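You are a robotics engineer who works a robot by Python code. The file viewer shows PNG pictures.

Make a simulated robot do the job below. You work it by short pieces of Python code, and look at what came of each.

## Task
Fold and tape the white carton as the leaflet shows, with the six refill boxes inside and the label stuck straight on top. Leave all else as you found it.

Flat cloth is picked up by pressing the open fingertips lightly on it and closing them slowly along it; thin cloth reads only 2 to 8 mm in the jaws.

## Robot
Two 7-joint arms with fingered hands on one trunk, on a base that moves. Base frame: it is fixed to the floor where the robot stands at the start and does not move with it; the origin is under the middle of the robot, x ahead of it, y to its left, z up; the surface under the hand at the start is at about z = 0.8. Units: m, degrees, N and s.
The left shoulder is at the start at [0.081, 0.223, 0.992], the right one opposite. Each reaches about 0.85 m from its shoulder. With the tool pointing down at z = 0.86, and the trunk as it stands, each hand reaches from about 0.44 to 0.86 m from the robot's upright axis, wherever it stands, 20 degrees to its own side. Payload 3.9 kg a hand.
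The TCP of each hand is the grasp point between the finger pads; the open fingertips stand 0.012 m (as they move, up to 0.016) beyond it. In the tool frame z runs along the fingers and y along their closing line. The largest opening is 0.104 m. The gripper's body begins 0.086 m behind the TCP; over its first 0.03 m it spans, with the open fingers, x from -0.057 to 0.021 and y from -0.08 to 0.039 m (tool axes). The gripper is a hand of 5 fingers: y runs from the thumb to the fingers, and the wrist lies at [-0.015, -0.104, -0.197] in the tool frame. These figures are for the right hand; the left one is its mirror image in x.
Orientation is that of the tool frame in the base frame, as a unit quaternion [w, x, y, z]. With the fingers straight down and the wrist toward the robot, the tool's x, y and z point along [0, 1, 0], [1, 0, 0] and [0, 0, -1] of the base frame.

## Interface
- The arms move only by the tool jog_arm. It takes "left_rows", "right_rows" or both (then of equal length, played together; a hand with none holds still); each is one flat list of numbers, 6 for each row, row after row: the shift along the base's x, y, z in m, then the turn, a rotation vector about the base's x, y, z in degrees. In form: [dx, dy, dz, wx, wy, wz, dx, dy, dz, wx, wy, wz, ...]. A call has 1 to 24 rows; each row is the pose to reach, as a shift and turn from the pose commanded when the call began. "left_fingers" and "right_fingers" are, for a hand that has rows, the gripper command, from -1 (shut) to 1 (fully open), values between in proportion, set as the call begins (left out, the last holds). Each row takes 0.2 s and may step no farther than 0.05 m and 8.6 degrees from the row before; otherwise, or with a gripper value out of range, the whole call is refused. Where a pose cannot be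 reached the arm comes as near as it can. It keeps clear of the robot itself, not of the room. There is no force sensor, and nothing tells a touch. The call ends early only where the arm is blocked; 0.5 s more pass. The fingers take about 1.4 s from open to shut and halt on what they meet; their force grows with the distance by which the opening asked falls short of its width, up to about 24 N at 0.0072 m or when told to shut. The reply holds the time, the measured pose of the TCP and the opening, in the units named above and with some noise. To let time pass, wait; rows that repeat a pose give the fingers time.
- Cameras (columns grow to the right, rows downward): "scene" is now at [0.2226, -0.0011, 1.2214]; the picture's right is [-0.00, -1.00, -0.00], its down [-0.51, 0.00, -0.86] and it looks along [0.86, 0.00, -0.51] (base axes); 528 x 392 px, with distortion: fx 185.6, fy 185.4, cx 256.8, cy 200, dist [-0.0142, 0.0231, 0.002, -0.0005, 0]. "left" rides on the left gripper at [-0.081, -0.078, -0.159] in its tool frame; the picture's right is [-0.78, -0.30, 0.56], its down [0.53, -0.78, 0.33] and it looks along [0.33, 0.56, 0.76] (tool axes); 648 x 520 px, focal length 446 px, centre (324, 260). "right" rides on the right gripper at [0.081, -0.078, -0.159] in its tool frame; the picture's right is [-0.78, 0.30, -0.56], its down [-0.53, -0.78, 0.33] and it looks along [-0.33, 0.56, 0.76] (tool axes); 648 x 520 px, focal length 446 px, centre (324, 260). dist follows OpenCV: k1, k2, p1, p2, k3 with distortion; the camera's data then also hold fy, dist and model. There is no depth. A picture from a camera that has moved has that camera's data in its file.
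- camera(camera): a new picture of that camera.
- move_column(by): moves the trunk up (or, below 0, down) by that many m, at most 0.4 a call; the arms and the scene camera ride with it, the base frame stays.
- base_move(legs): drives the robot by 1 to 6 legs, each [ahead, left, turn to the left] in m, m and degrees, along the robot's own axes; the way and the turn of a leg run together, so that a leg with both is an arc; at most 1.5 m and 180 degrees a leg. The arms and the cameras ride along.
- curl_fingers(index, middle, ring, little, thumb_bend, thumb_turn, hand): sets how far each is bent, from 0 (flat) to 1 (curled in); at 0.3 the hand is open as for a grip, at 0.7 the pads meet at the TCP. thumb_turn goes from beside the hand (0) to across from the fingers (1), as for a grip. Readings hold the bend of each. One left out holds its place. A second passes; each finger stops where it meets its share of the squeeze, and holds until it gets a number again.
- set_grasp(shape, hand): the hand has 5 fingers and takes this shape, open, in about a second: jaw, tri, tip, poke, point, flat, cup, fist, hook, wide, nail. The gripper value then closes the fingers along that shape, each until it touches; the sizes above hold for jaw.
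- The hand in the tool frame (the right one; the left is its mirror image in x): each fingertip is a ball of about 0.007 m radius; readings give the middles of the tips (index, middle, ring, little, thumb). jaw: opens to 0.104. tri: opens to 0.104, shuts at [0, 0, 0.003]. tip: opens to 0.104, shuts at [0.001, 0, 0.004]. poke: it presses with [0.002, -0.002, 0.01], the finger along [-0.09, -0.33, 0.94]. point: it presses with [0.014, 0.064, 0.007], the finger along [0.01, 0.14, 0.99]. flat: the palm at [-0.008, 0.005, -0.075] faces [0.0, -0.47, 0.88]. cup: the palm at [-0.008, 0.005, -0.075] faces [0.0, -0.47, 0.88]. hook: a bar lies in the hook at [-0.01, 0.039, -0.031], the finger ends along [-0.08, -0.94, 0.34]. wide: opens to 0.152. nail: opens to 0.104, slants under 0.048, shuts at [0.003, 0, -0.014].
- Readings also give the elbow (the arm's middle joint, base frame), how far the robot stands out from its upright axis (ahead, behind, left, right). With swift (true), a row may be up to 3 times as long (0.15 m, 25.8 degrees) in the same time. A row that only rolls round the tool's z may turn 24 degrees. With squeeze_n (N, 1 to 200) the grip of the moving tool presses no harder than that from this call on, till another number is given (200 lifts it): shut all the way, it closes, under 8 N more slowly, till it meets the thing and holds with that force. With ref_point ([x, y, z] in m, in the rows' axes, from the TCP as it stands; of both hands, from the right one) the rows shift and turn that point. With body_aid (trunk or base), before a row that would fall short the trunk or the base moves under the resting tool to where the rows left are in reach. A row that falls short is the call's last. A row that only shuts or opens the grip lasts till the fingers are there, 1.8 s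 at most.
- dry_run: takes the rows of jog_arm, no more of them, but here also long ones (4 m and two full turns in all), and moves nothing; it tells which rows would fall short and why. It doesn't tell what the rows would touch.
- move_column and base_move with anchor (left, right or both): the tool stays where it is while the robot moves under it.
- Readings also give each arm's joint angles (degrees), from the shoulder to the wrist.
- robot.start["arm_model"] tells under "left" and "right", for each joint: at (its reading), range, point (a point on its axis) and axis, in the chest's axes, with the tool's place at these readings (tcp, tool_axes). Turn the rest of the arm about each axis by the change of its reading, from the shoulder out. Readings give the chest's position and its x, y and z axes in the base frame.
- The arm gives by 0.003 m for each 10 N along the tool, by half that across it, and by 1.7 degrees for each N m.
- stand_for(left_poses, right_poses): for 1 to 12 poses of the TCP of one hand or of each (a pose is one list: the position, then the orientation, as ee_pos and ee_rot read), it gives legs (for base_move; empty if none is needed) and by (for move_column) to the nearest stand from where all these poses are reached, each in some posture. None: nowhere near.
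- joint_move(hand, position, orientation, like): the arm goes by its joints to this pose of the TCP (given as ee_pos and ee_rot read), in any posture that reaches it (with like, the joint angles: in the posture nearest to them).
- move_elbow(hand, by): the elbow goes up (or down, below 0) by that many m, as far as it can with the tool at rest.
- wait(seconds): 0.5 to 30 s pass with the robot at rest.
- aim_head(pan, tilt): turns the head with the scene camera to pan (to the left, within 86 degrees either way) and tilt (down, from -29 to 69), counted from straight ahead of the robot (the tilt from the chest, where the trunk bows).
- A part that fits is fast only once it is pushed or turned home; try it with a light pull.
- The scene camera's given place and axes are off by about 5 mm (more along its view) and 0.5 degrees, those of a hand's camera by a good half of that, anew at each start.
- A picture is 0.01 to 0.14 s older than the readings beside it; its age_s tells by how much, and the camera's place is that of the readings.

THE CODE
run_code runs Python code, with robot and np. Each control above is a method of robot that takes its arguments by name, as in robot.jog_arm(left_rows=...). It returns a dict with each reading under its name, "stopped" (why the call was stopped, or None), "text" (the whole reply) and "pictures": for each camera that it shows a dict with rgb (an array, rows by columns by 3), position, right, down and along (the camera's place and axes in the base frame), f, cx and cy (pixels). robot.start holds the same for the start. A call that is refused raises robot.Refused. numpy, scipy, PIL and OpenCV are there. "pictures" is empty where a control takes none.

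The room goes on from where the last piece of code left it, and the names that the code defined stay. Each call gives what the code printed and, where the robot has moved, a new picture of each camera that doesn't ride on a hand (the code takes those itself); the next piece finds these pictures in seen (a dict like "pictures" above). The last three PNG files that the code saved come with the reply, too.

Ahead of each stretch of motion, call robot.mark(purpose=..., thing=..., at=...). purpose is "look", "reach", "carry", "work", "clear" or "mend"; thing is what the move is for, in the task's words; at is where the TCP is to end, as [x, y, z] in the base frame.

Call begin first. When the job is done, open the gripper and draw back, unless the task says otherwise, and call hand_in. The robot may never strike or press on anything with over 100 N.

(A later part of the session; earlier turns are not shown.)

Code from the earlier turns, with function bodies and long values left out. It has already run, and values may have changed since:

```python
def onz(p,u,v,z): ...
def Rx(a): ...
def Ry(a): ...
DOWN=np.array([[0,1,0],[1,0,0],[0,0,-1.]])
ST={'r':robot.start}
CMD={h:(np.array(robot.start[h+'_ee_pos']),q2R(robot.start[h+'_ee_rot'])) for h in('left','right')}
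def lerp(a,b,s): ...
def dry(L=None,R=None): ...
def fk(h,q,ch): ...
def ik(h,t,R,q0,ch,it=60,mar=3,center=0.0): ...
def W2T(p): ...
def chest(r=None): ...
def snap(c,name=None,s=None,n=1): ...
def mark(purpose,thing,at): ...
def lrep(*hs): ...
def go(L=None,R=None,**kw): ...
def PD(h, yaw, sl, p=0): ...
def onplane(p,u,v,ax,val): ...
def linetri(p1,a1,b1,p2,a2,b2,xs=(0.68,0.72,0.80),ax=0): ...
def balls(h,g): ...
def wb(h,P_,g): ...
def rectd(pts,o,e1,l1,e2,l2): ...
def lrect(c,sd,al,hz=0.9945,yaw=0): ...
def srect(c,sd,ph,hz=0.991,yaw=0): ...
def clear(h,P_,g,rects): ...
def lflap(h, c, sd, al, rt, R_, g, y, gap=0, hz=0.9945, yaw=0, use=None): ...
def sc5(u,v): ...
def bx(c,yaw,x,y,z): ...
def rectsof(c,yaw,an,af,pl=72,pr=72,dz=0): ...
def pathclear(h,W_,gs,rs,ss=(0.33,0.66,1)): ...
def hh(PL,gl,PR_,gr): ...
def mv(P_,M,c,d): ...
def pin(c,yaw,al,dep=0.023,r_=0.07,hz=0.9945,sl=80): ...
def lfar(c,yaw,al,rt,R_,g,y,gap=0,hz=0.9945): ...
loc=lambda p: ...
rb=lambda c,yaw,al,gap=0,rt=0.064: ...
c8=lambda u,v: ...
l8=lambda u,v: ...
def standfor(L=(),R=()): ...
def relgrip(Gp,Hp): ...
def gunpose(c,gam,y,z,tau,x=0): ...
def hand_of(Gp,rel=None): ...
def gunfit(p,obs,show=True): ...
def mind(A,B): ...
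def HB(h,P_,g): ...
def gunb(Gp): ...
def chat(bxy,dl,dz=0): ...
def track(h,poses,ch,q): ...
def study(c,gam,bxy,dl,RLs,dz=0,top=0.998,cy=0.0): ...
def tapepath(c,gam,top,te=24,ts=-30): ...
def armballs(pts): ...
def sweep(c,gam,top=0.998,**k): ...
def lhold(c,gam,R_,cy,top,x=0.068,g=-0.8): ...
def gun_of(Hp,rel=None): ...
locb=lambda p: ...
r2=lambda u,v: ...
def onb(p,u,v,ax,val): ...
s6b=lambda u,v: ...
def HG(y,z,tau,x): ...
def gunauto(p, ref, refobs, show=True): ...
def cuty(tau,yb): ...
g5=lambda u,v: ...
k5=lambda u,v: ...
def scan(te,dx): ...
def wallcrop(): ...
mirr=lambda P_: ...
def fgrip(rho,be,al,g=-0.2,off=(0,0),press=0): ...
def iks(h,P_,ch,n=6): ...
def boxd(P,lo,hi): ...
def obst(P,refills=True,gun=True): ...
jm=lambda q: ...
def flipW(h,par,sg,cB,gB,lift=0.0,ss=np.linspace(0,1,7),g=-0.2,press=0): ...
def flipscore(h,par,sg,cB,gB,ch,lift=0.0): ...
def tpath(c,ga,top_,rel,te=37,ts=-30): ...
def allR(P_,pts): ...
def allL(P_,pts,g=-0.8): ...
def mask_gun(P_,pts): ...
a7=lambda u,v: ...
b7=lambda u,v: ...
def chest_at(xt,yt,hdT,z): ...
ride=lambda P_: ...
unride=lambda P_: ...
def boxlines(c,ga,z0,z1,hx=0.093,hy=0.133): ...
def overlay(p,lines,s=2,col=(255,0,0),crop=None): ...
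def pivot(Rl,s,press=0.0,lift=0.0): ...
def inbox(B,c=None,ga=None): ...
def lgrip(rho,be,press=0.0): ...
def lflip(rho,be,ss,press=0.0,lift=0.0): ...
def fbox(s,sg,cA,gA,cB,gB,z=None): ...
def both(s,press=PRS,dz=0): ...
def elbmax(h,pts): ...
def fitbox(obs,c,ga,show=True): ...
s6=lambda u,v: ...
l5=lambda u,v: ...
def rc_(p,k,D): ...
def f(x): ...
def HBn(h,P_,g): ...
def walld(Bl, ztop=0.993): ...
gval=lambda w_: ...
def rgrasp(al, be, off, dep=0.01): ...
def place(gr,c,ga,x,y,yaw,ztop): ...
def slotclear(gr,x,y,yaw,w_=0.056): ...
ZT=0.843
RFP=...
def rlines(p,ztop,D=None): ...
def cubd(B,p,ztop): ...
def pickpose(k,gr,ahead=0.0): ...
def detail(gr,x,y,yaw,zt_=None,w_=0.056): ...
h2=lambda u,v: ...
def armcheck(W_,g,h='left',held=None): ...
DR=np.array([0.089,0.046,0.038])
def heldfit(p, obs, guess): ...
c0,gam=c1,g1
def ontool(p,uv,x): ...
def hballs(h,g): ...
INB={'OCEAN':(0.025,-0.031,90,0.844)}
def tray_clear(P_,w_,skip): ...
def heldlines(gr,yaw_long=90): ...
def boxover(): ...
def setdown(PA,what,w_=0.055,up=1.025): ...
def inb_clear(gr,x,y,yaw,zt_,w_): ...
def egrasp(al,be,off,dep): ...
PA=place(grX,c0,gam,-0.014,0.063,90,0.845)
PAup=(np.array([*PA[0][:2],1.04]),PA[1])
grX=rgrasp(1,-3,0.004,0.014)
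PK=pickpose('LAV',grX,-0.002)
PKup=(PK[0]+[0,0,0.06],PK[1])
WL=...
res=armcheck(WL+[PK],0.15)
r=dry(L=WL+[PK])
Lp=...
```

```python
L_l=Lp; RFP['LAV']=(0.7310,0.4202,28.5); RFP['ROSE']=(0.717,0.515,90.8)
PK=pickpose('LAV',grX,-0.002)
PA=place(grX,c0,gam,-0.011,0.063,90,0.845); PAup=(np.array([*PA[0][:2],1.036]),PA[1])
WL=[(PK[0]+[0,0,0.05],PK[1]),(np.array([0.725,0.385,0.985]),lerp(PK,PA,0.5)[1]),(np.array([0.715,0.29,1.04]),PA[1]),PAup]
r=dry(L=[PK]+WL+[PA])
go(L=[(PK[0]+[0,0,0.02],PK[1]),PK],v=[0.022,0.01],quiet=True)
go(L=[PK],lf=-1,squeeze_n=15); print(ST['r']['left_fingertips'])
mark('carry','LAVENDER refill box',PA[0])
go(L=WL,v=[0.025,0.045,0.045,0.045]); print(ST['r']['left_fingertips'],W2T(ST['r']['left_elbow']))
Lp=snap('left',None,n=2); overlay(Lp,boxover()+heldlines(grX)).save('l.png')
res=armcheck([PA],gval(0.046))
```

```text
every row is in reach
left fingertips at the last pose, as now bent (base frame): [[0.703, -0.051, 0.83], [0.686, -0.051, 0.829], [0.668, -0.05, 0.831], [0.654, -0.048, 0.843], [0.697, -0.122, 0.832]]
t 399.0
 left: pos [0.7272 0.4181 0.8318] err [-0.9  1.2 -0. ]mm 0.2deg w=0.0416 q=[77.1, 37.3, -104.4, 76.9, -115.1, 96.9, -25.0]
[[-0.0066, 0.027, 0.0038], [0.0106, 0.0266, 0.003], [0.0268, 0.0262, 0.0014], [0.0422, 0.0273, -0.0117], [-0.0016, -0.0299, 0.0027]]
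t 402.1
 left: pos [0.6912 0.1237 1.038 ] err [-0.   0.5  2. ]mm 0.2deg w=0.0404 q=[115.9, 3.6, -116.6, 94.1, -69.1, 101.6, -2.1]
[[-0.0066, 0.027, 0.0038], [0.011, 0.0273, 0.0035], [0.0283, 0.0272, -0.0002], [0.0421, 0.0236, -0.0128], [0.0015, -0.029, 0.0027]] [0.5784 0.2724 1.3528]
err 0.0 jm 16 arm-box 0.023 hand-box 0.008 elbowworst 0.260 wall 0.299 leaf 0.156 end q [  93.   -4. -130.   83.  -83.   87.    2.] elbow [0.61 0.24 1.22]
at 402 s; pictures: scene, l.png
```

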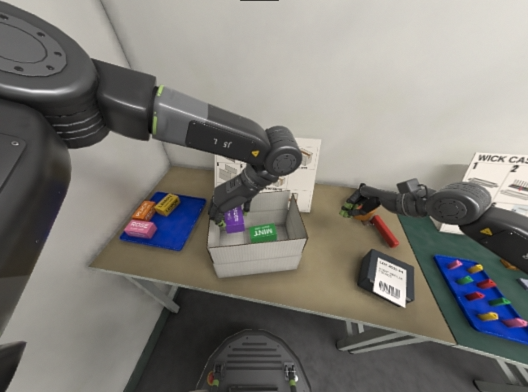

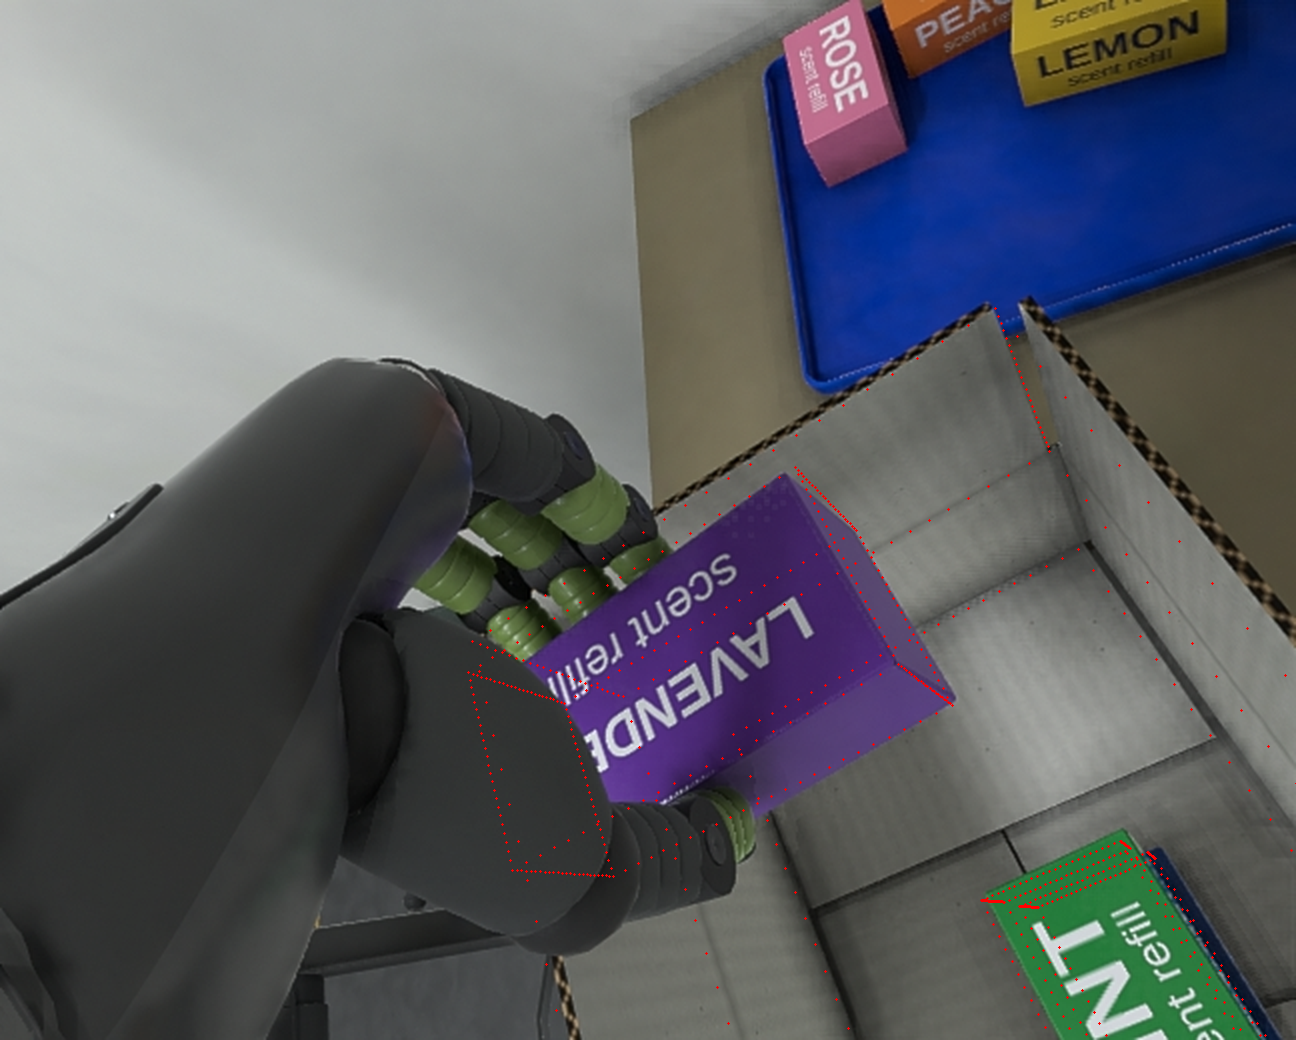

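```python
PA=place(grX,c0,gam,-0.009,0.064,90,0.8445)
setdown(PA,'LAVENDER refill box',0.054); INB['LAV']=(-0.009,0.064,0,0.844)
Lp=snap('left',None,n=2); overlay(Lp,boxover()).save('l.png')
```

```text
t 404.2
 left: pos [0.6947 0.1261 0.8365] err [1.8 1.2 3.2]mm 0.4deg w=0.0409 q=[87.8, 0.6, -121.4, 83.3, -91.4, 94.7, 2.4]
 live left [0.6947 0.1247 0.8375] err [ 1.9 -0.1  4.2] 0.31 bend [0.55, 0.55, 0.56, 0.6, 0.55, 1.0] 
   tips [[0.6932, 0.1525, 0.8337], [0.6763, 0.1476, 0.8331], [0.7051, 0.0961, 0.8351]]
at 407 s; pictures: scene, l.png
```

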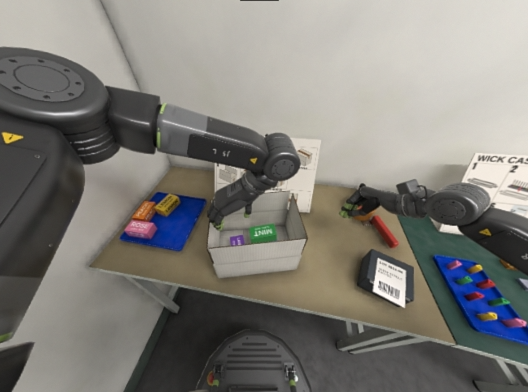

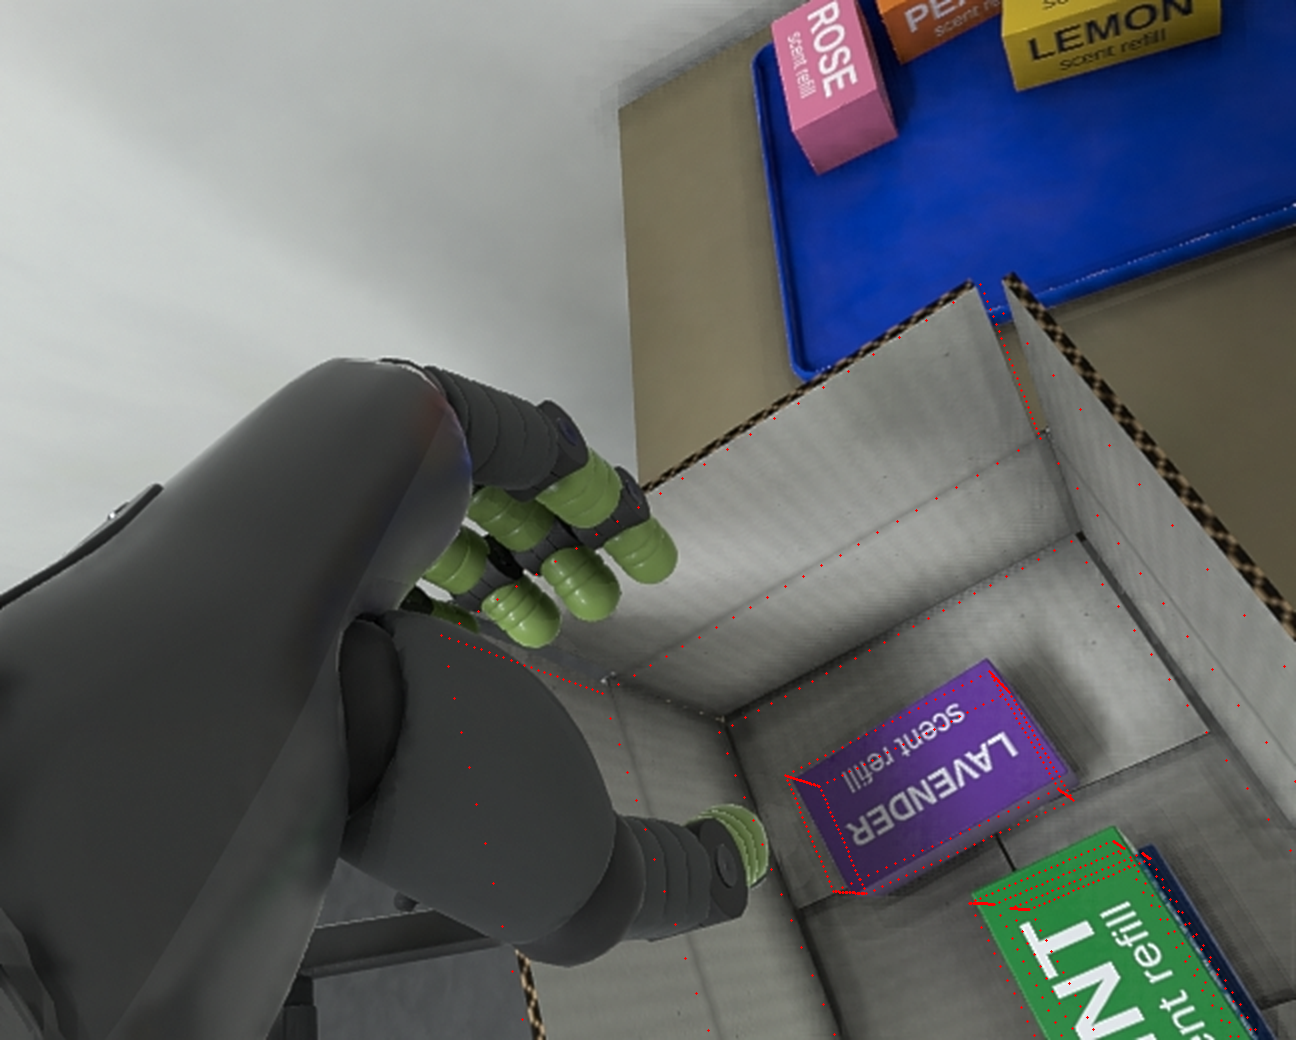

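```python
INB['LAV']=(-0.005,0.067,0,0.847); ZB=0.809
grE=egrasp(5,-3,-0.005,0.012)
for x,y in((-0.030,-0.027),(-0.030,-0.032)): print(detail(grE,x,y,90,0.847,0.097),'|',inb_clear(grE,x,y,90,0.847,0.097))
def endpose(k,gr,hy,ahead=0): return place(gr,RFP[k][:2],hy,ahead,0,0,ZT)
PK=endpose('ROSE',grE,90.8); print(tray_clear(PK,0.104,'ROSE'))
PKup=(PK[0]+[0,0,0.06],PK[1])
WL=[(np.array([0.70,0.27,1.03]),lerp(CMD['left'],PK,0.4)[1]),(np.array([0.712,0.44,0.97]),lerp(CMD['left'],PK,0.9)[1]),PKup]
res=armcheck(WL+[PK],1); print(res[:,3].round(3))
r=dry(L=WL+[PK])
```

```text
N:2(lmcp) F:19(cam2) R:1(wrist) L:82(lpip) | OCEAN:18(itip) MINT:13(imcp) LAV:4(idip)
N:2(lmcp) F:19(cam2) R:-1(wrist) L:87(lpip) | OCEAN:15(idip) MINT:10(idip) LAV:9(idip)
LEMON:72(tip_) ROSE:7(ttip) PEACH:14(idip) low 0.812 wall 0.029
err 0.0 jm 11 arm-box 0.179 hand-box 0.030 elbowworst 0.052 wall 0.028 leaf 0.243 end q [  94.   48. -133.   82. -115.   65.  -50.] elbow [0.47 0.49 1.22]
[0.03  0.058 0.036 0.032 0.041 0.067 0.098 0.13  0.162 0.184 0.187 0.195 0.185 0.177]
every row is in reach
left fingertips at the last pose, as now bent (base frame): [[0.857, 0.309, 0.823], [0.84, 0.315, 0.823], [0.825, 0.321, 0.824], [0.811, 0.327, 0.836], [0.832, 0.247, 0.829]]
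at 407 s; pictures: scene
```

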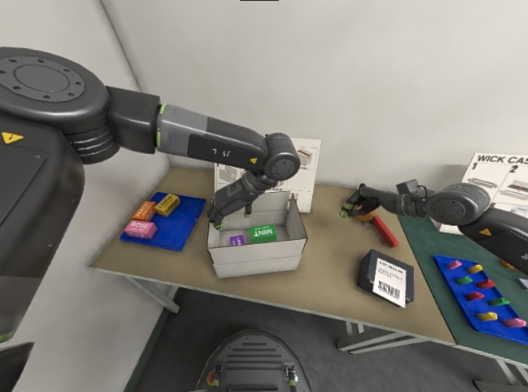

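```python
print('wall foot',onz(L_l,*h2(509,295),0.8),onz(L_l,*h2(1290,80),0.8))
mark('reach','ROSE refill box',PK[0])
go(L=WL,lf=1,v=0.045,w=8); print(W2T(ST['r']['left_elbow']),ST['r']['left_fingertips'])
Lp=snap('left',None,n=2)
overlay(Lp,sum([rlines(RFP[k],ZT) for k in RFP if k not in INB],[])).save('l.png')
```

```text
wall foot [0.5607 0.6185 0.8   ] [0.8595 0.6184 0.8   ]
t 410.4
 left: pos [0.7237 0.5181 0.8898] err [1.6 2.2 0.7]mm 0.3deg w=0.0997 q=[98.9, 53.8, -125.9, 88.2, -115.5, 74.2, -54.4]
[0.4413 0.5087 1.2395] [[-0.0066, 0.0595, 0.0029], [0.0103, 0.059, 0.0037], [0.0286, 0.059, -0.0006], [0.0427, 0.0571, -0.0198], [0.0009, -0.0598, 0.0019]]
at 410 s; pictures: scene, l.png
```

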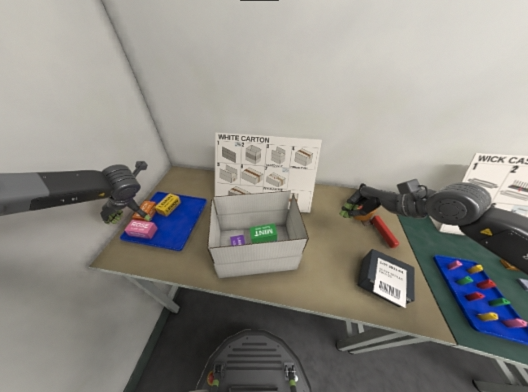

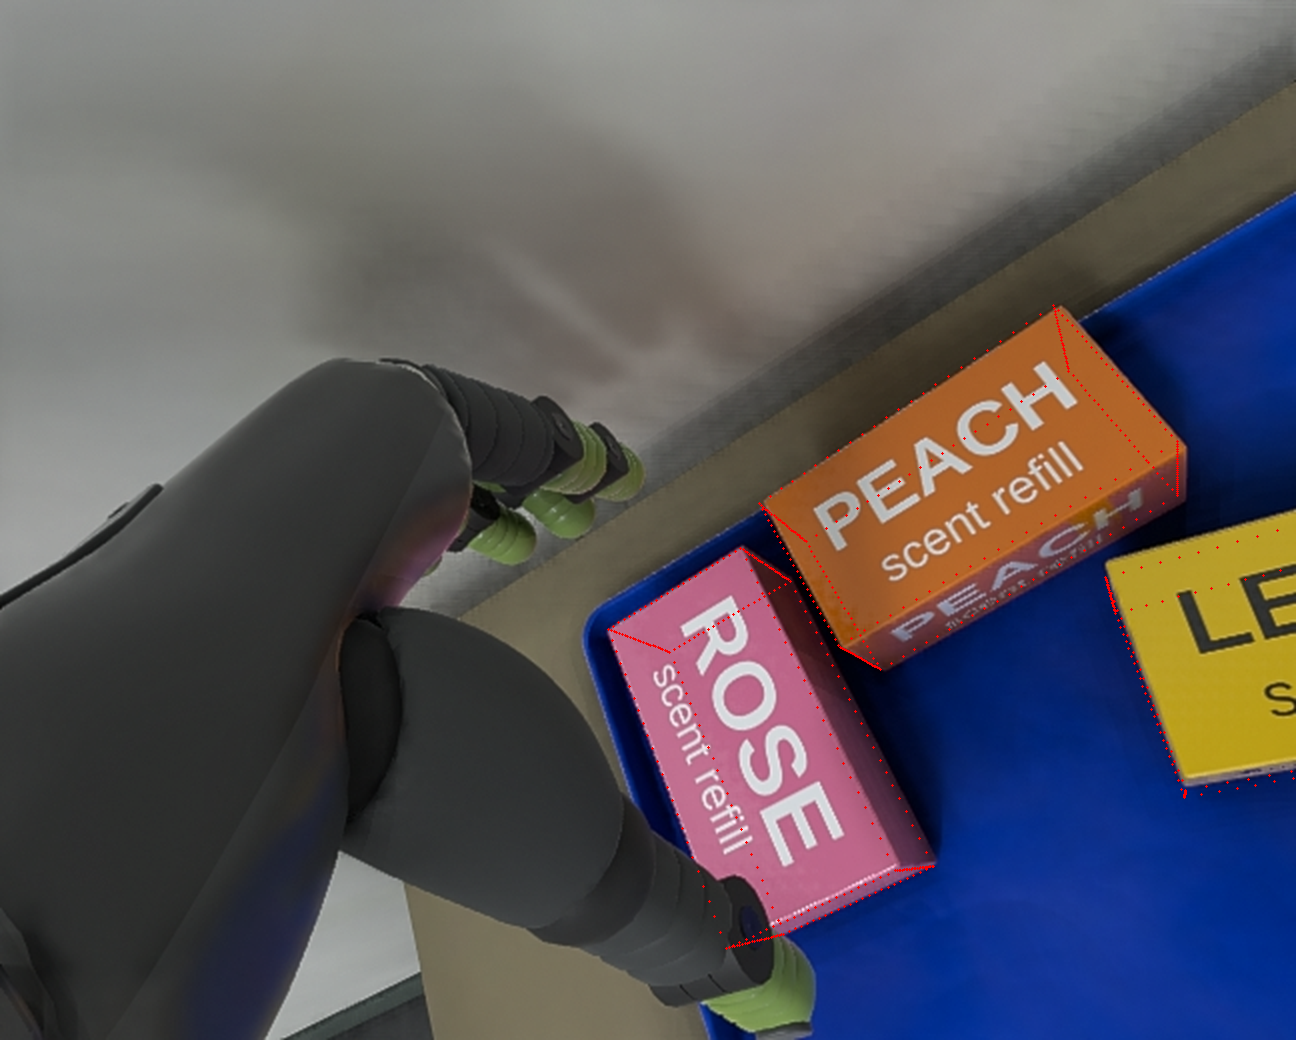

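```python
L_r=Lp; grE=egrasp(5,-3,-0.009,0.012); PK=endpose('ROSE',grE,90.8,-0.001)
PA=place(grE,c0,gam,-0.032,-0.027,90,0.847); PAup=(np.array([*PA[0][:2],1.036]),PA[1])
WL=[(PK[0]+[0,-0.003,0.05],PK[1]),(np.array([0.72,0.42,0.985]),lerp(PK,PA,0.2)[1]),(np.array([0.715,0.30,1.04]),lerp(PK,PA,0.5)[1]),PAup]
r=dry(L=[PK]+WL+[PA])
if 'fall short' not in r['text']:
    go(L=[(PK[0]+[0,0,0.025],PK[1]),PK],v=[0.022,0.01]); 
    go(L=[PK],lf=-1,squeeze_n=15); print(ST['r']['left_fingertips'])
    mark('carry','ROSE refill box',PA[0])
    go(L=WL,v=[0.025,0.045,0.045,0.045]); print(ST['r']['left_fingertips'],W2T(ST['r']['left_elbow']))
    Lp=snap('left',None,n=2); overlay(Lp,boxover()+heldlines(grE,0)).save('l.png')
    res=armcheck([PA],gval(0.09))
```

```text
every row is in reach
left fingertips at the last pose, as now bent (base frame): [[0.695, -0.117, 0.826], [0.678, -0.118, 0.824], [0.661, -0.117, 0.827], [0.645, -0.118, 0.845], [0.689, -0.236, 0.837]]
t 412.4
 left: pos [0.7239 0.5158 0.8293] err [-2.2  1.   0.2]mm 0.1deg w=0.0997 q=[88.4, 50.8, -122.2, 82.1, -119.4, 69.9, -52.2]
t 413.3
 left: pos [0.7238 0.5158 0.8291] err [-2.3  0.9 -0. ]mm 0.1deg w=0.0902 q=[88.4, 50.9, -122.2, 82.1, -119.4, 69.9, -52.2]
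[[-0.0058, 0.0506, 0.0043], [0.0105, 0.0511, 0.0044], [0.0272, 0.0511, 0.0003], [0.0429, 0.0503, -0.0151], [0.0003, -0.0552, 0.0034]]
t 417.2
 left: pos [0.7084 0.0354 1.0378] err [-2.1  0.1  1.8]mm 0.2deg w=0.0876 q=[104.9, -5.5, -103.4, 80.5, -76.0, 110.0, 0.7]
[[-0.0063, 0.049, 0.0043], [0.0112, 0.05, 0.0044], [0.0282, 0.0488, -0.0003], [0.0432, 0.0463, -0.014], [-0.0002, -0.0514, 0.0033]] [0.6016 0.2274 1.3012]
err 0.0 jm 8 arm-box 0.008 hand-box 0.001 elbowworst 0.335 wall 0.340 leaf 0.142 end q [  84.  -12. -118.   68.  -90.   94.   -0.] elbow [0.6  0.19 1.18]
at 417 s; pictures: scene, l.png
```

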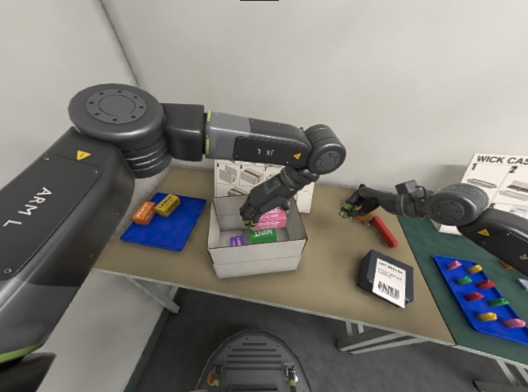

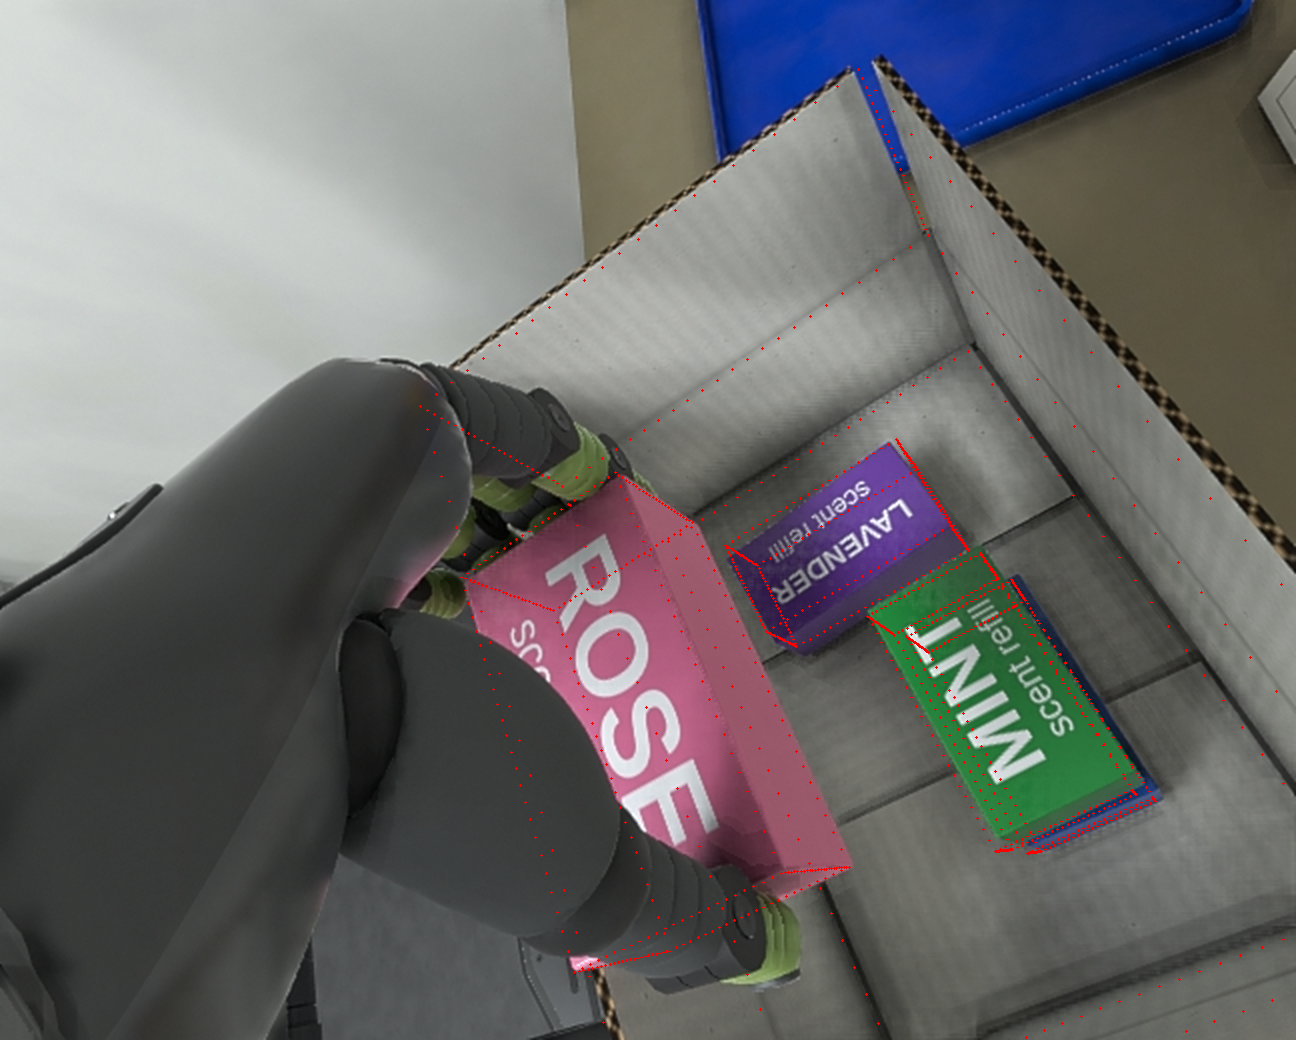

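```python
print('near flap',locb(onz(Lp,*h2(603,1000),0.992)),'MINT',[locb(onz(Lp,*h2(*uv),0.884)).tolist() for uv in((868,608),(1003,838))],'LAV',locb(onz(Lp,*h2(772,634),0.846)))
PA=place(grE,c0,gam,-0.030,-0.028,90,0.847)
setdown(PA,'ROSE refill box',0.098); INB['ROSE']=(-0.030,-0.028,90,0.847)
Lp=snap('left',None,n=2); overlay(Lp,boxover()).save('l.png')
```

```text
near flap [-0.0889 -0.0722  0.992 ] MINT [[-0.0001, 0.0184, 0.884], [0.0027, -0.0701, 0.884]] LAV [-0.0477  0.0419  0.846 ]
t 419.5
 left: pos [0.7128 0.0352 0.833 ] err [-0.   0.4 -0.1]mm 0.2deg w=0.0873 q=[71.8, -7.1, -100.1, 69.0, -109.5, 108.0, -2.3]
 live left [0.7126 0.035  0.8324] err [-0.2  0.1 -0.7] 0.26 bend [0.38, 0.38, 0.38, 0.42, 0.35, 0.98] 
   tips [[0.7046, 0.0832, 0.824], [0.6879, 0.078, 0.8228], [0.728, -0.0141, 0.8338]]
at 424 s; pictures: scene, l.png
```

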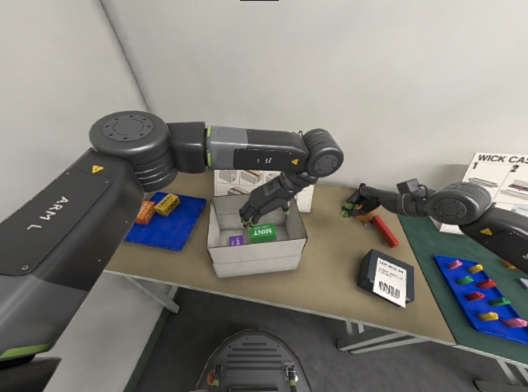

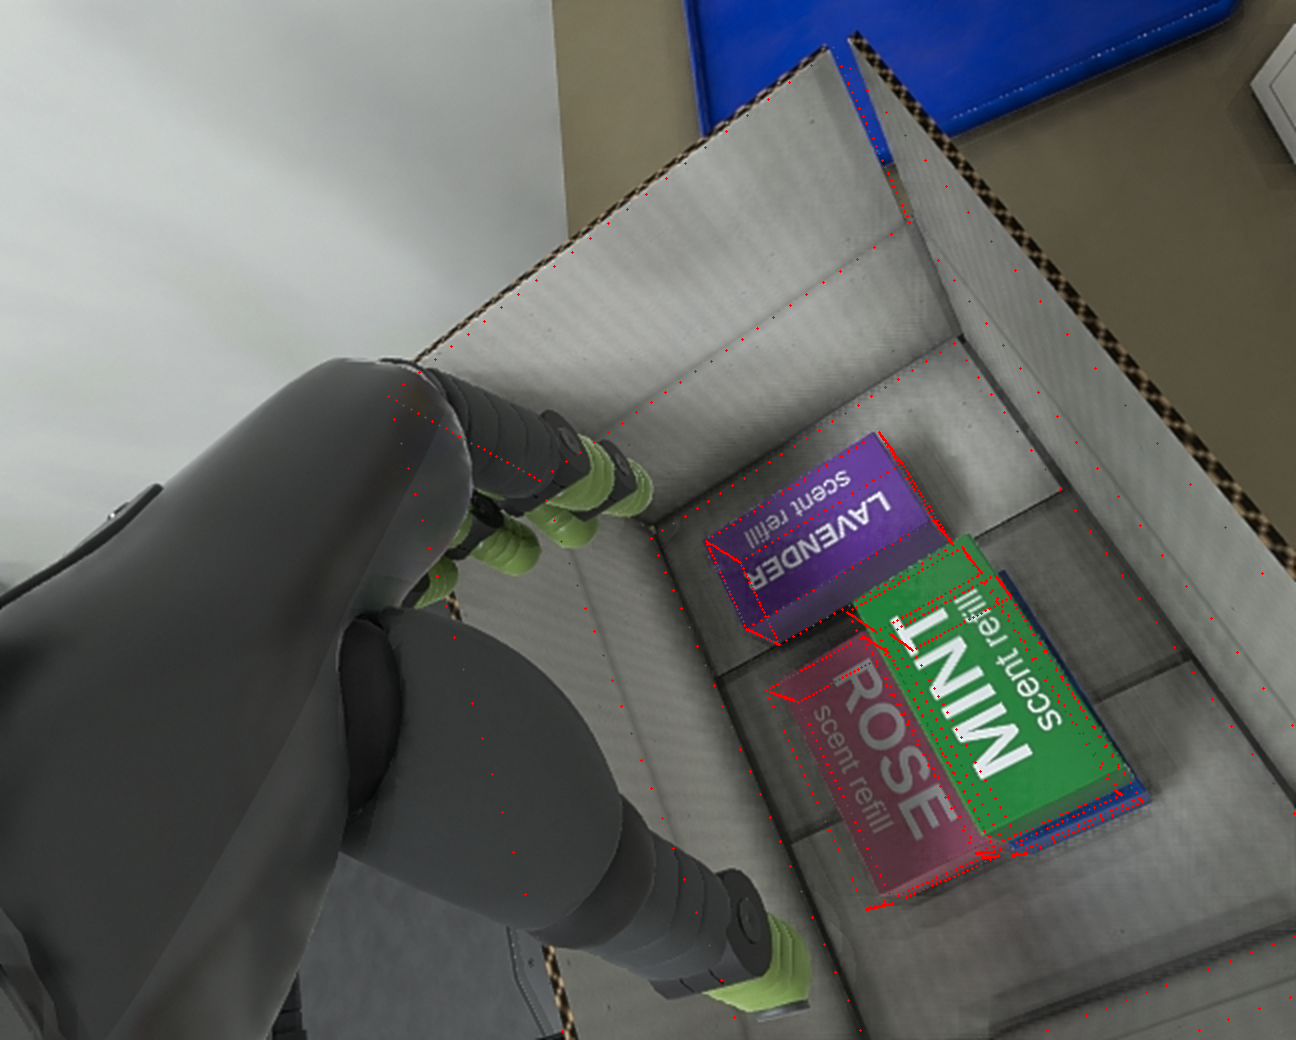

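```python
INB['ROSE']=(-0.0275,-0.027,90,0.846); INB['MINT']=(0.023,-0.026,90,0.884)
print([onz(L_r,*h2(*uv),ZT).round(4).tolist() for uv in((1106,563),(1185,778))],[rc_(RFP['LEMON'],k,DR).round(4).tolist() for k in((-1,1,1),(-1,-1,1))])
RFP['LEMON']=(0.851,0.4772,-12.9)
PK=endpose('LEMON',grE,-12.9); print(tray_clear(PK,0.104,'LEMON')); PKup=(PK[0]+[0,0,0.06],PK[1])
WL=[(np.array([0.76,0.24,1.03]),lerp(CMD['left'],PK,0.35)[1]),(np.array([0.825,0.41,0.98]),lerp(CMD['left'],PK,0.8)[1]),PKup]
res=armcheck(WL+[PK],1); print(res[:,3].round(3),res[:,1].round())
r=dry(L=WL+[PK])
```

```text
[[0.8141, 0.5105, 0.843], [0.8032, 0.465, 0.843]] [[0.8123, 0.5079, 0.841], [0.802, 0.463, 0.841]]
LEMON:7(ttip) PEACH:35(tip_) low 0.812 wall 0.060
err 54.0 jm 3 arm-box 0.190 hand-box 0.019 elbowworst 0.059 wall 0.060 leaf 0.162 end q [  85.   49. -116.   65.  -95.   26. -169.] elbow [0.46 0.49 1.19]
[0.06  0.036 0.019 0.022 0.04  0.038 0.027 0.029 0.045 0.066 0.09  0.116 0.142 0.166 0.161 0.161 0.168 0.178 0.169 0.163] [ 3.  5.  8. 11. 15. 20. 25. 30. 36. 37. 36. 36. 36. 32. 19.  3.  3.  3.  3.  3.]
left hand would fall short: row 3, 4 (row 3: joint 7 at its end (1 is at the shoulder); short by 0.048 m and 10.0 degrees; another posture of the arm reaches the last pose; with body_aid the robot looks for a place from which the rows are in reach)
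left fingertips at the last pose, as now bent (base frame): [[0.993, 0.164, 0.821], [1.003, 0.178, 0.82], [1.012, 0.192, 0.822], [1.016, 0.207, 0.839], [0.901, 0.225, 0.831]]
at 424 s; pictures: scene
```

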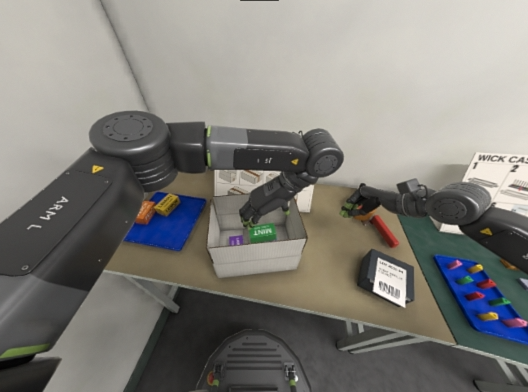

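```python
ch=chest(); ql=np.array(ST['r']['left_joint angles'])
def selfmotion(h,P_,q0,ch):
    out=[]
    for sg in(1,-1):
        q=np.array(q0,float)
        for _ in range(40):
            q,ep,er,pts=ik(h,*P_,q,ch,mar=-60)
            if ep>0.001: break
            out.append((q.copy(),pts[3].copy()))
            p,Rc,pts,axs=fk(h,q,ch); J=np.vstack([np.cross(axs,p-pts).T,axs.T]); n=np.linalg.svd(J)[2][-1]
            if _==0: n*=sg*np.sign(n[2])
            elif n@nprev<0: n=-n
            nprev=n; q=q+n*6
    return out
for al,be,dy in((5,-3,0),(5,-3,8),(10,-3,0),(5,8,0),(5,-12,0),(10,8,0),(0,-3,0),(10,-10,5)):
    g_=egrasp(al,be,-0.009,0.012); P_=endpose('LEMON',g_,-12.9+dy)
    sm=selfmotion('left',P_,[85,49,-116,65,-95,26,-169],ch); ok=[(q,e) for q,e in sm if jm(q)>3]
    print(al,be,dy,detail(g_,-0.029,-0.027,90,0.885,0.097),len(ok),[(q.round().astype(int).tolist(),e.round(2).tolist()) for q,e in ok[::max(1,len(ok)//2)]])
```

```text
5 -3 0 N:7(lmcp) F:38(cam) R:25(neck) L:82(lpip) 0 []
5 -3 8 N:7(lmcp) F:38(cam) R:25(neck) L:82(lpip) 0 []
10 -3 0 N:7(lmcp) F:39(cam) R:37(neck) L:78(lpip) 0 []
5 8 0 N:20(lpip) F:9(cam) R:26(neck) L:82(lpip) 0 []
5 -12 0 N:-11(p4) F:64(cam) R:22(neck) L:82(lpip) 0 []
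10 8 0 N:18(lpip) F:10(cam) R:38(neck) L:78(lpip) 0 []
0 -3 0 N:6(lmcp) F:37(cam) R:14(neck) L:86(lpip) 0 []
10 -10 5 N:-6(p4) F:59(cam) R:35(neck) L:78(lpip) 0 []
at 424 s; pictures: none, as the robot has not moved
```

```python
P_=endpose('LEMON',grE,-12.9)
sm=selfmotion('left',P_,[85,49,-116,65,-95,26,-169],ch); print(len(sm))
for q,e in sm[::5]: print(q.round(),e.round(2))
print(iks('left',P_,ch,6))
```

```text
80
[  75.   41. -100.   44.  -63.   40. -212.] [0.49 0.46 1.15]
[  67.   40.  -79.   43.  -81.   46. -209.] [0.49 0.46 1.12]
[  59.   38.  -56.   43.  -98.   53. -209.] [0.48 0.45 1.09]
[  53.   33.  -34.   43. -115.   60. -211.] [0.48 0.43 1.06]
[  50.   26.  -13.   43. -132.   67. -216.] [0.49 0.4  1.04]
[  49.   18.    8.   43. -150.   72. -223.] [0.51 0.37 1.03]
[  52.   11.   29.   43. -169.   75. -232.] [0.53 0.33 1.03]
[  52.   11.   29.   43. -169.   75. -232.] [0.53 0.33 1.03]
[  75.   41. -100.   44.  -63.   40. -212.] [0.49 0.46 1.15]
[  82.   39. -120.   43.  -43.   35. -218.] [0.51 0.45 1.17]
[  87.   35. -137.   43.  -21.   32. -227.] [0.52 0.44 1.19]
[  89.   33. -144.   43.  -11.   31. -232.] [0.53 0.44 1.2 ]
[  89.   33. -144.   43.  -11.   31. -232.] [0.53 0.44 1.2 ]
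[  89.   33. -144.   43.  -11.   31. -232.] [0.53 0.44 1.2 ]
[  89.   33. -144.   43.  -11.   31. -232.] [0.53 0.44 1.2 ]
[  89.   33. -144.   43.  -11.   31. -232.] [0.53 0.44 1.2 ]
[array([ 61.6357,  39.0589, -63.8255,  43.4762,  87.5124, -50.6829, -28.5113]), array([  52.2331,   31.892 ,  -30.4427,   43.4312, -118.0201,   61.6337,  147.8659]), array([  81.8299,   38.7005, -118.9834,   43.4946,  136.3173,  -34.8835,  -37.7899]), array([ 53.3655,  33.3943, -35.761 ,  43.4681,  66.1221, -59.8907, -31.1338]), array([  87.5915,   34.9999, -138.0167,   43.4357,  -19.9095,   31.5515,  132.2111])]
at 424 s; pictures: none, as the robot has not moved
```

```python
def best7(P_,ch_,q0=[75,41,-90,50,-90,45,-170]):
    sm=selfmotion('left',P_,q0,ch_)
    if not sm: return None
    q,e=max(sm,key=lambda k:jm(k[0])); return round(jm(q)),q.round().astype(int).tolist(),e.round(2).tolist()
for bp in((0.306,-0.003,10,1.176),(0.306,-0.003,10,1.12),(0.34,0.03,10,1.176),(0.33,0.08,5,1.176),(0.33,0.08,0,1.12)):
    for al,be,dy in((5,-3,0),(5,8,8),(10,8,8),(-3,8,8)):
        g_=egrasp(al,be,-0.009,0.012); print(bp,al,be,dy,best7(endpose('LEMON',g_,-12.9+dy),chest_at(*bp)))
```

```text
(0.306, -0.003, 10, 1.176) 5 -3 0 (-30, [69, 44, -71, 52, -90, 52, -202], [0.47, 0.47, 1.08])
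(0.306, -0.003, 10, 1.176) 5 8 8 (2, [94, 44, -123, 65, -89, 31, -170], [0.49, 0.47, 1.17])
(0.306, -0.003, 10, 1.176) 10 8 8 (-3, [89, 42, -114, 59, -89, 40, -175], [0.5, 0.47, 1.15])
(0.306, -0.003, 10, 1.176) -3 8 8 (15, [97, 47, -129, 72, -101, 20, -157], [0.48, 0.49, 1.18])
(0.306, -0.003, 10, 1.12) 5 -3 0 (-25, [75, 48, -71, 59, -91, 58, -197], [0.47, 0.49, 1.05])
(0.306, -0.003, 10, 1.12) 5 8 8 (3, [102, 47, -122, 71, -90, 37, -169], [0.48, 0.49, 1.14])
(0.306, -0.003, 10, 1.12) 10 8 8 (-1, [97, 45, -113, 65, -90, 46, -173], [0.49, 0.48, 1.12])
(0.306, -0.003, 10, 1.12) -3 8 8 (13, [107, 50, -132, 78, -97, 24, -159], [0.47, 0.5, 1.16])
(0.34, 0.03, 10, 1.176) 5 -3 0 (-16, [73, 53, -84, 70, -90, 45, -188], [0.48, 0.53, 1.1])
(0.34, 0.03, 10, 1.176) 5 8 8 (20, [96, 49, -122, 80, -107, 34, -152], [0.5, 0.53, 1.18])
(0.34, 0.03, 10, 1.176) 10 8 8 (15, [100, 44, -131, 75, -94, 34, -157], [0.53, 0.51, 1.19])
(0.34, 0.03, 10, 1.176) -3 8 8 (30, [91, 55, -117, 85, -123, 29, -142], [0.48, 0.54, 1.16])
(0.33, 0.08, 5, 1.176) 5 -3 0 (-1, [85, 57, -106, 80, -91, 36, -173], [0.5, 0.58, 1.15])
(0.33, 0.08, 5, 1.176) 5 8 8 (32, [91, 54, -115, 88, -119, 41, -140], [0.51, 0.58, 1.16])
(0.33, 0.08, 5, 1.176) 10 8 8 (27, [95, 50, -119, 83, -110, 42, -145], [0.53, 0.56, 1.17])
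(0.33, 0.08, 5, 1.176) -3 8 8 (31, [85, 59, -108, 93, -133, 38, -132], [0.49, 0.59, 1.15])
(0.33, 0.08, 0, 1.12) 5 -3 0 (3, [100, 68, -114, 90, -90, 40, -169], [0.5, 0.6, 1.13])
(0.33, 0.08, 0, 1.12) 5 8 8 (30, [102, 65, -117, 97, -116, 48, -142], [0.51, 0.59, 1.13])
(0.33, 0.08, 0, 1.12) 10 8 8 (26, [102, 62, -117, 93, -109, 51, -146], [0.52, 0.58, 1.14])
(0.33, 0.08, 0, 1.12) -3 8 8 (36, [96, 70, -111, 103, -128, 43, -135], [0.48, 0.6, 1.12])
at 424 s; pictures: none, as the robot has not moved
```

```python
for al,be,dy in((0,11,4),(-2,11,4),(0,13,3),(-2,10,6)):
    g_=egrasp(al,be,-0.008,0.014); P_=endpose('LEMON',g_,-12.9+dy)
    print(al,be,dy,best7(P_,ch),best7((P_[0]+[0,0,0.06],P_[1]),ch)[0],detail(g_,-0.032,-0.025,90,0.885,0.097),'|',inb_clear(g_,-0.032,-0.025,90,0.885,0.097),'|',tray_clear(P_,0.104,''))
grF=egrasp(-1,11,-0.008,0.014); PK=endpose('LEMON',grF,-12.9+5); PKup=(PK[0]+[0,0,0.06],PK[1])
WL=[(np.array([0.75,0.22,1.04]),lerp(CMD['left'],PK,0.35)[1]),(np.array([0.81,0.40,0.985]),lerp(CMD['left'],PK,0.8)[1]),PKup]
res=armcheck(WL+[PK],1); print(res[:,3].round(3),res[:,1].round())
r=dry(L=WL+[PK])
```

```text
0 11 4 (6, [91, 41, -134, 64, -91, 15, -166], [0.5, 0.46, 1.21]) 5 N:20(ldip) F:-1(cam) R:13(cam) L:84(rpip) | OCEAN:29(itip) MINT:11(idip) LAV:19(itip) ROSE:19(itip) | LEMON:6(rtip) PEACH:39(ttip) low 0.820 wall 0.111
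-2 11 4 (11, [91, 42, -134, 65, -97, 13, -161], [0.5, 0.47, 1.21]) 9 N:20(ldip) F:-5(cam) R:5(cam) L:86(mpip) | OCEAN:28(ttip) MINT:10(idip) LAV:19(itip) ROSE:16(ttip) | LEMON:5(tip_) PEACH:39(ttip) low 0.819 wall 0.109
0 13 3 (12, [92, 41, -135, 65, -98, 15, -160], [0.5, 0.46, 1.21]) 9 N:21(ldip) F:-5(cam) R:10(cam) L:84(ipip) | OCEAN:29(itip) MINT:11(idip) LAV:18(itip) ROSE:19(itip) | LEMON:6(tip_) PEACH:38(ttip) low 0.820 wall 0.115
-2 10 6 (13, [89, 43, -130, 65, -100, 15, -159], [0.49, 0.47, 1.2]) 11 N:20(lpip) F:-2(cam) R:7(cam) L:86(mpip) | OCEAN:28(ttip) MINT:11(idip) LAV:19(itip) ROSE:16(ttip) | LEMON:5(tip_) PEACH:41(ttip) low 0.819 wall 0.109
err 0.1 jm 3 arm-box 0.176 hand-box 0.024 elbowworst 0.058 wall 0.071 leaf 0.160 end q [  87.   43. -126.   65. -101.   18. -162.] elbow [0.49 0.47 1.2 ]
[0.06  0.044 0.029 0.03  0.041 0.051 0.03  0.024 0.041 0.067 0.095 0.123 0.127 0.116 0.113 0.116 0.128 0.121 0.12 ] [ 3.  4.  6.  8. 11. 14. 19. 24. 31. 30. 28. 27. 26. 25. 24. 22.  8. 10. 10.]
every row is in reach
left fingertips at the last pose, as now bent (base frame): [[0.997, 0.169, 0.827], [1.006, 0.183, 0.83], [1.013, 0.198, 0.836], [1.012, 0.21, 0.855], [0.9, 0.221, 0.827]]
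at 424 s; pictures: scene
```

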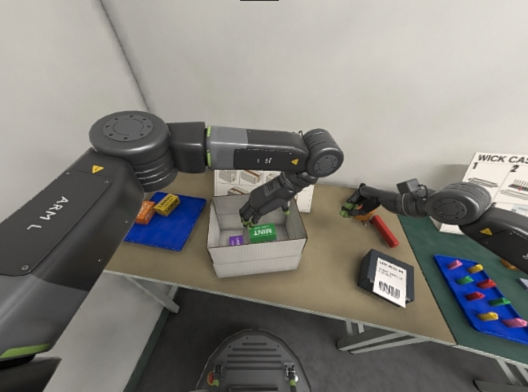

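```python
grF=egrasp(0,10.5,-0.008,0.014); PK=endpose('LEMON',grF,-12.9+6); PKup=(PK[0]+[0,0,0.06],PK[1]); WL[-1]=PKup
r=dry(L=WL+[PK])
if 'fall short' not in r['text']:
    mark('reach','LEMON refill box',PK[0])
    go(L=WL,lf=1,v=0.045,w=8); print(W2T(ST['r']['left_elbow']))
    Lp=snap('left',None,n=2)
    overlay(Lp,sum([rlines(RFP[k],ZT) for k in RFP if k not in INB],[])).save('l.png')
```

```text
every row is in reach
left fingertips at the last pose, as now bent (base frame): [[0.998, 0.17, 0.827], [1.007, 0.184, 0.83], [1.013, 0.199, 0.836], [1.013, 0.211, 0.855], [0.9, 0.22, 0.829]]
t 428.2
 left: pos [0.8489 0.4706 0.8921] err [-1.6  1.9  0.6]mm 0.2deg w=0.0988 q=[94.1, 47.7, -123.0, 71.3, -99.2, 26.7, -163.9]
[0.4731 0.4909 1.2281]
at 428 s; pictures: scene, l.png
```

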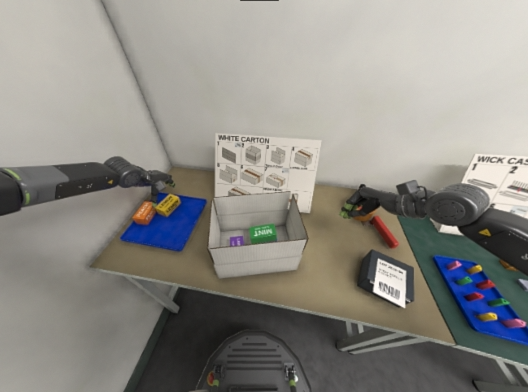

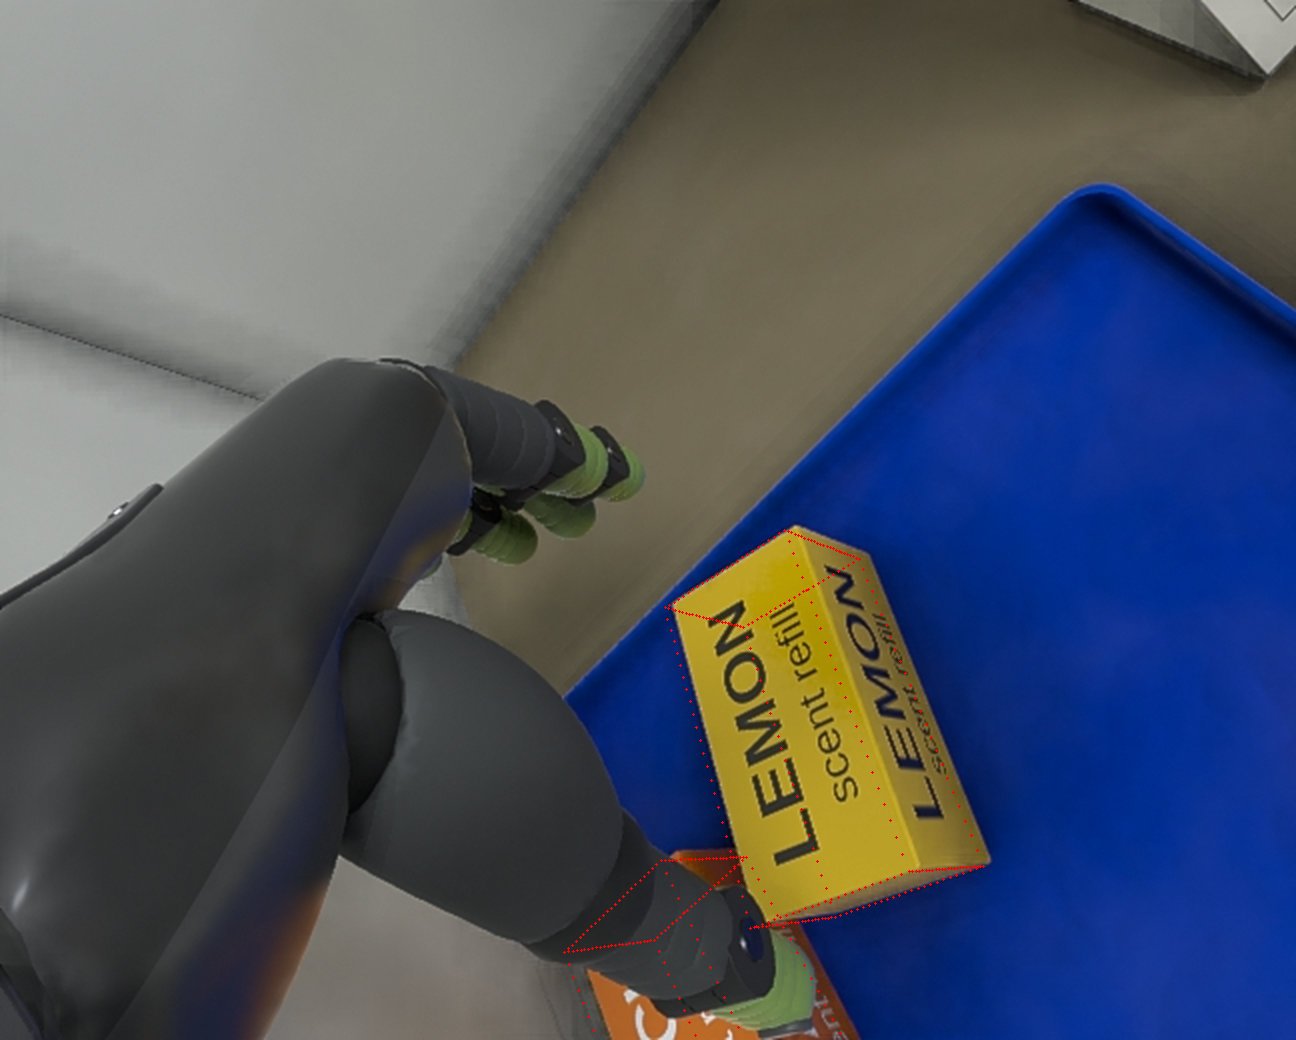

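```python
PK=(PK[0]+[0.0005,-0.002,0],PK[1])
PA=place(grF,c0,gam,-0.033,-0.025,90,0.8855); PAup=(np.array([*PA[0][:2],1.037]),PA[1])
WL=[(PK[0]+[0,0,0.05],PK[1]),(np.array([0.81,0.40,0.99]),lerp(PK,PA,0.2)[1]),(np.array([0.77,0.30,1.043]),lerp(PK,PA,0.5)[1]),PAup]
r=dry(L=[PK]+WL+[PA]); res=armcheck([PK]+WL+[PA],0.7)
if 'fall short' not in r['text']:
    go(L=[(PK[0]+[0,0,0.025],PK[1]),PK],v=[0.022,0.01]); 
    go(L=[PK],lf=-1,squeeze_n=15); print(ST['r']['left_fingertips'])
    mark('carry','LEMON refill box',PA[0])
    go(L=WL,v=[0.025,0.045,0.045,0.045],w=8.3); print(ST['r']['left_fingertips'],W2T(ST['r']['left_elbow']))
    Lp=snap('left',None,n=2); overlay(Lp,boxover()+heldlines(grF,0)).save('l.png')
```

```text
every row is in reach
left fingertips at the last pose, as now bent (base frame): [[0.692, -0.116, 0.87], [0.676, -0.115, 0.872], [0.659, -0.115, 0.878], [0.648, -0.117, 0.901], [0.687, -0.233, 0.872]]
err 0.1 jm 3 arm-box 0.038 hand-box 0.001 elbowworst 0.063 wall 0.078 leaf 0.107 end q [  90.  -17. -124.   56.  -70.  100.  -17.] elbow [0.6  0.16 1.21]
t 430.2
 left: pos [0.8513 0.4655 0.8315] err [ 0.4 -1.3  0. ]mm 0.2deg w=0.0988 q=[86.0, 43.6, -122.8, 64.6, -101.6, 20.7, -161.5]
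t 431.1
 left: pos [0.8512 0.4655 0.8319] err [ 0.2 -1.2  0.4]mm 0.2deg w=0.092 q=[86.0, 43.6, -122.7, 64.6, -101.3, 20.7, -161.9]
[[-0.0057, 0.0547, 0.0033], [0.0111, 0.0518, 0.0034], [0.0277, 0.0544, -0.0002], [0.0427, 0.0506, -0.0164], [0.0002, -0.0531, 0.003]]
t 435.0
 left: pos [0.709  0.0346 1.0361] err [ 0.5 -1.8 -0.9]mm 0.5deg w=0.0897 q=[105.0, -10.7, -108.4, 66.0, -66.4, 115.5, -14.0]
[[-0.0055, 0.0519, 0.0044], [0.0111, 0.0518, 0.0034], [0.0281, 0.054, 0.0006], [0.0435, 0.0492, -0.0148], [-0.0002, -0.0489, 0.0035]] [0.6018 0.197  1.2941]
at 435 s; pictures: scene, l.png
```

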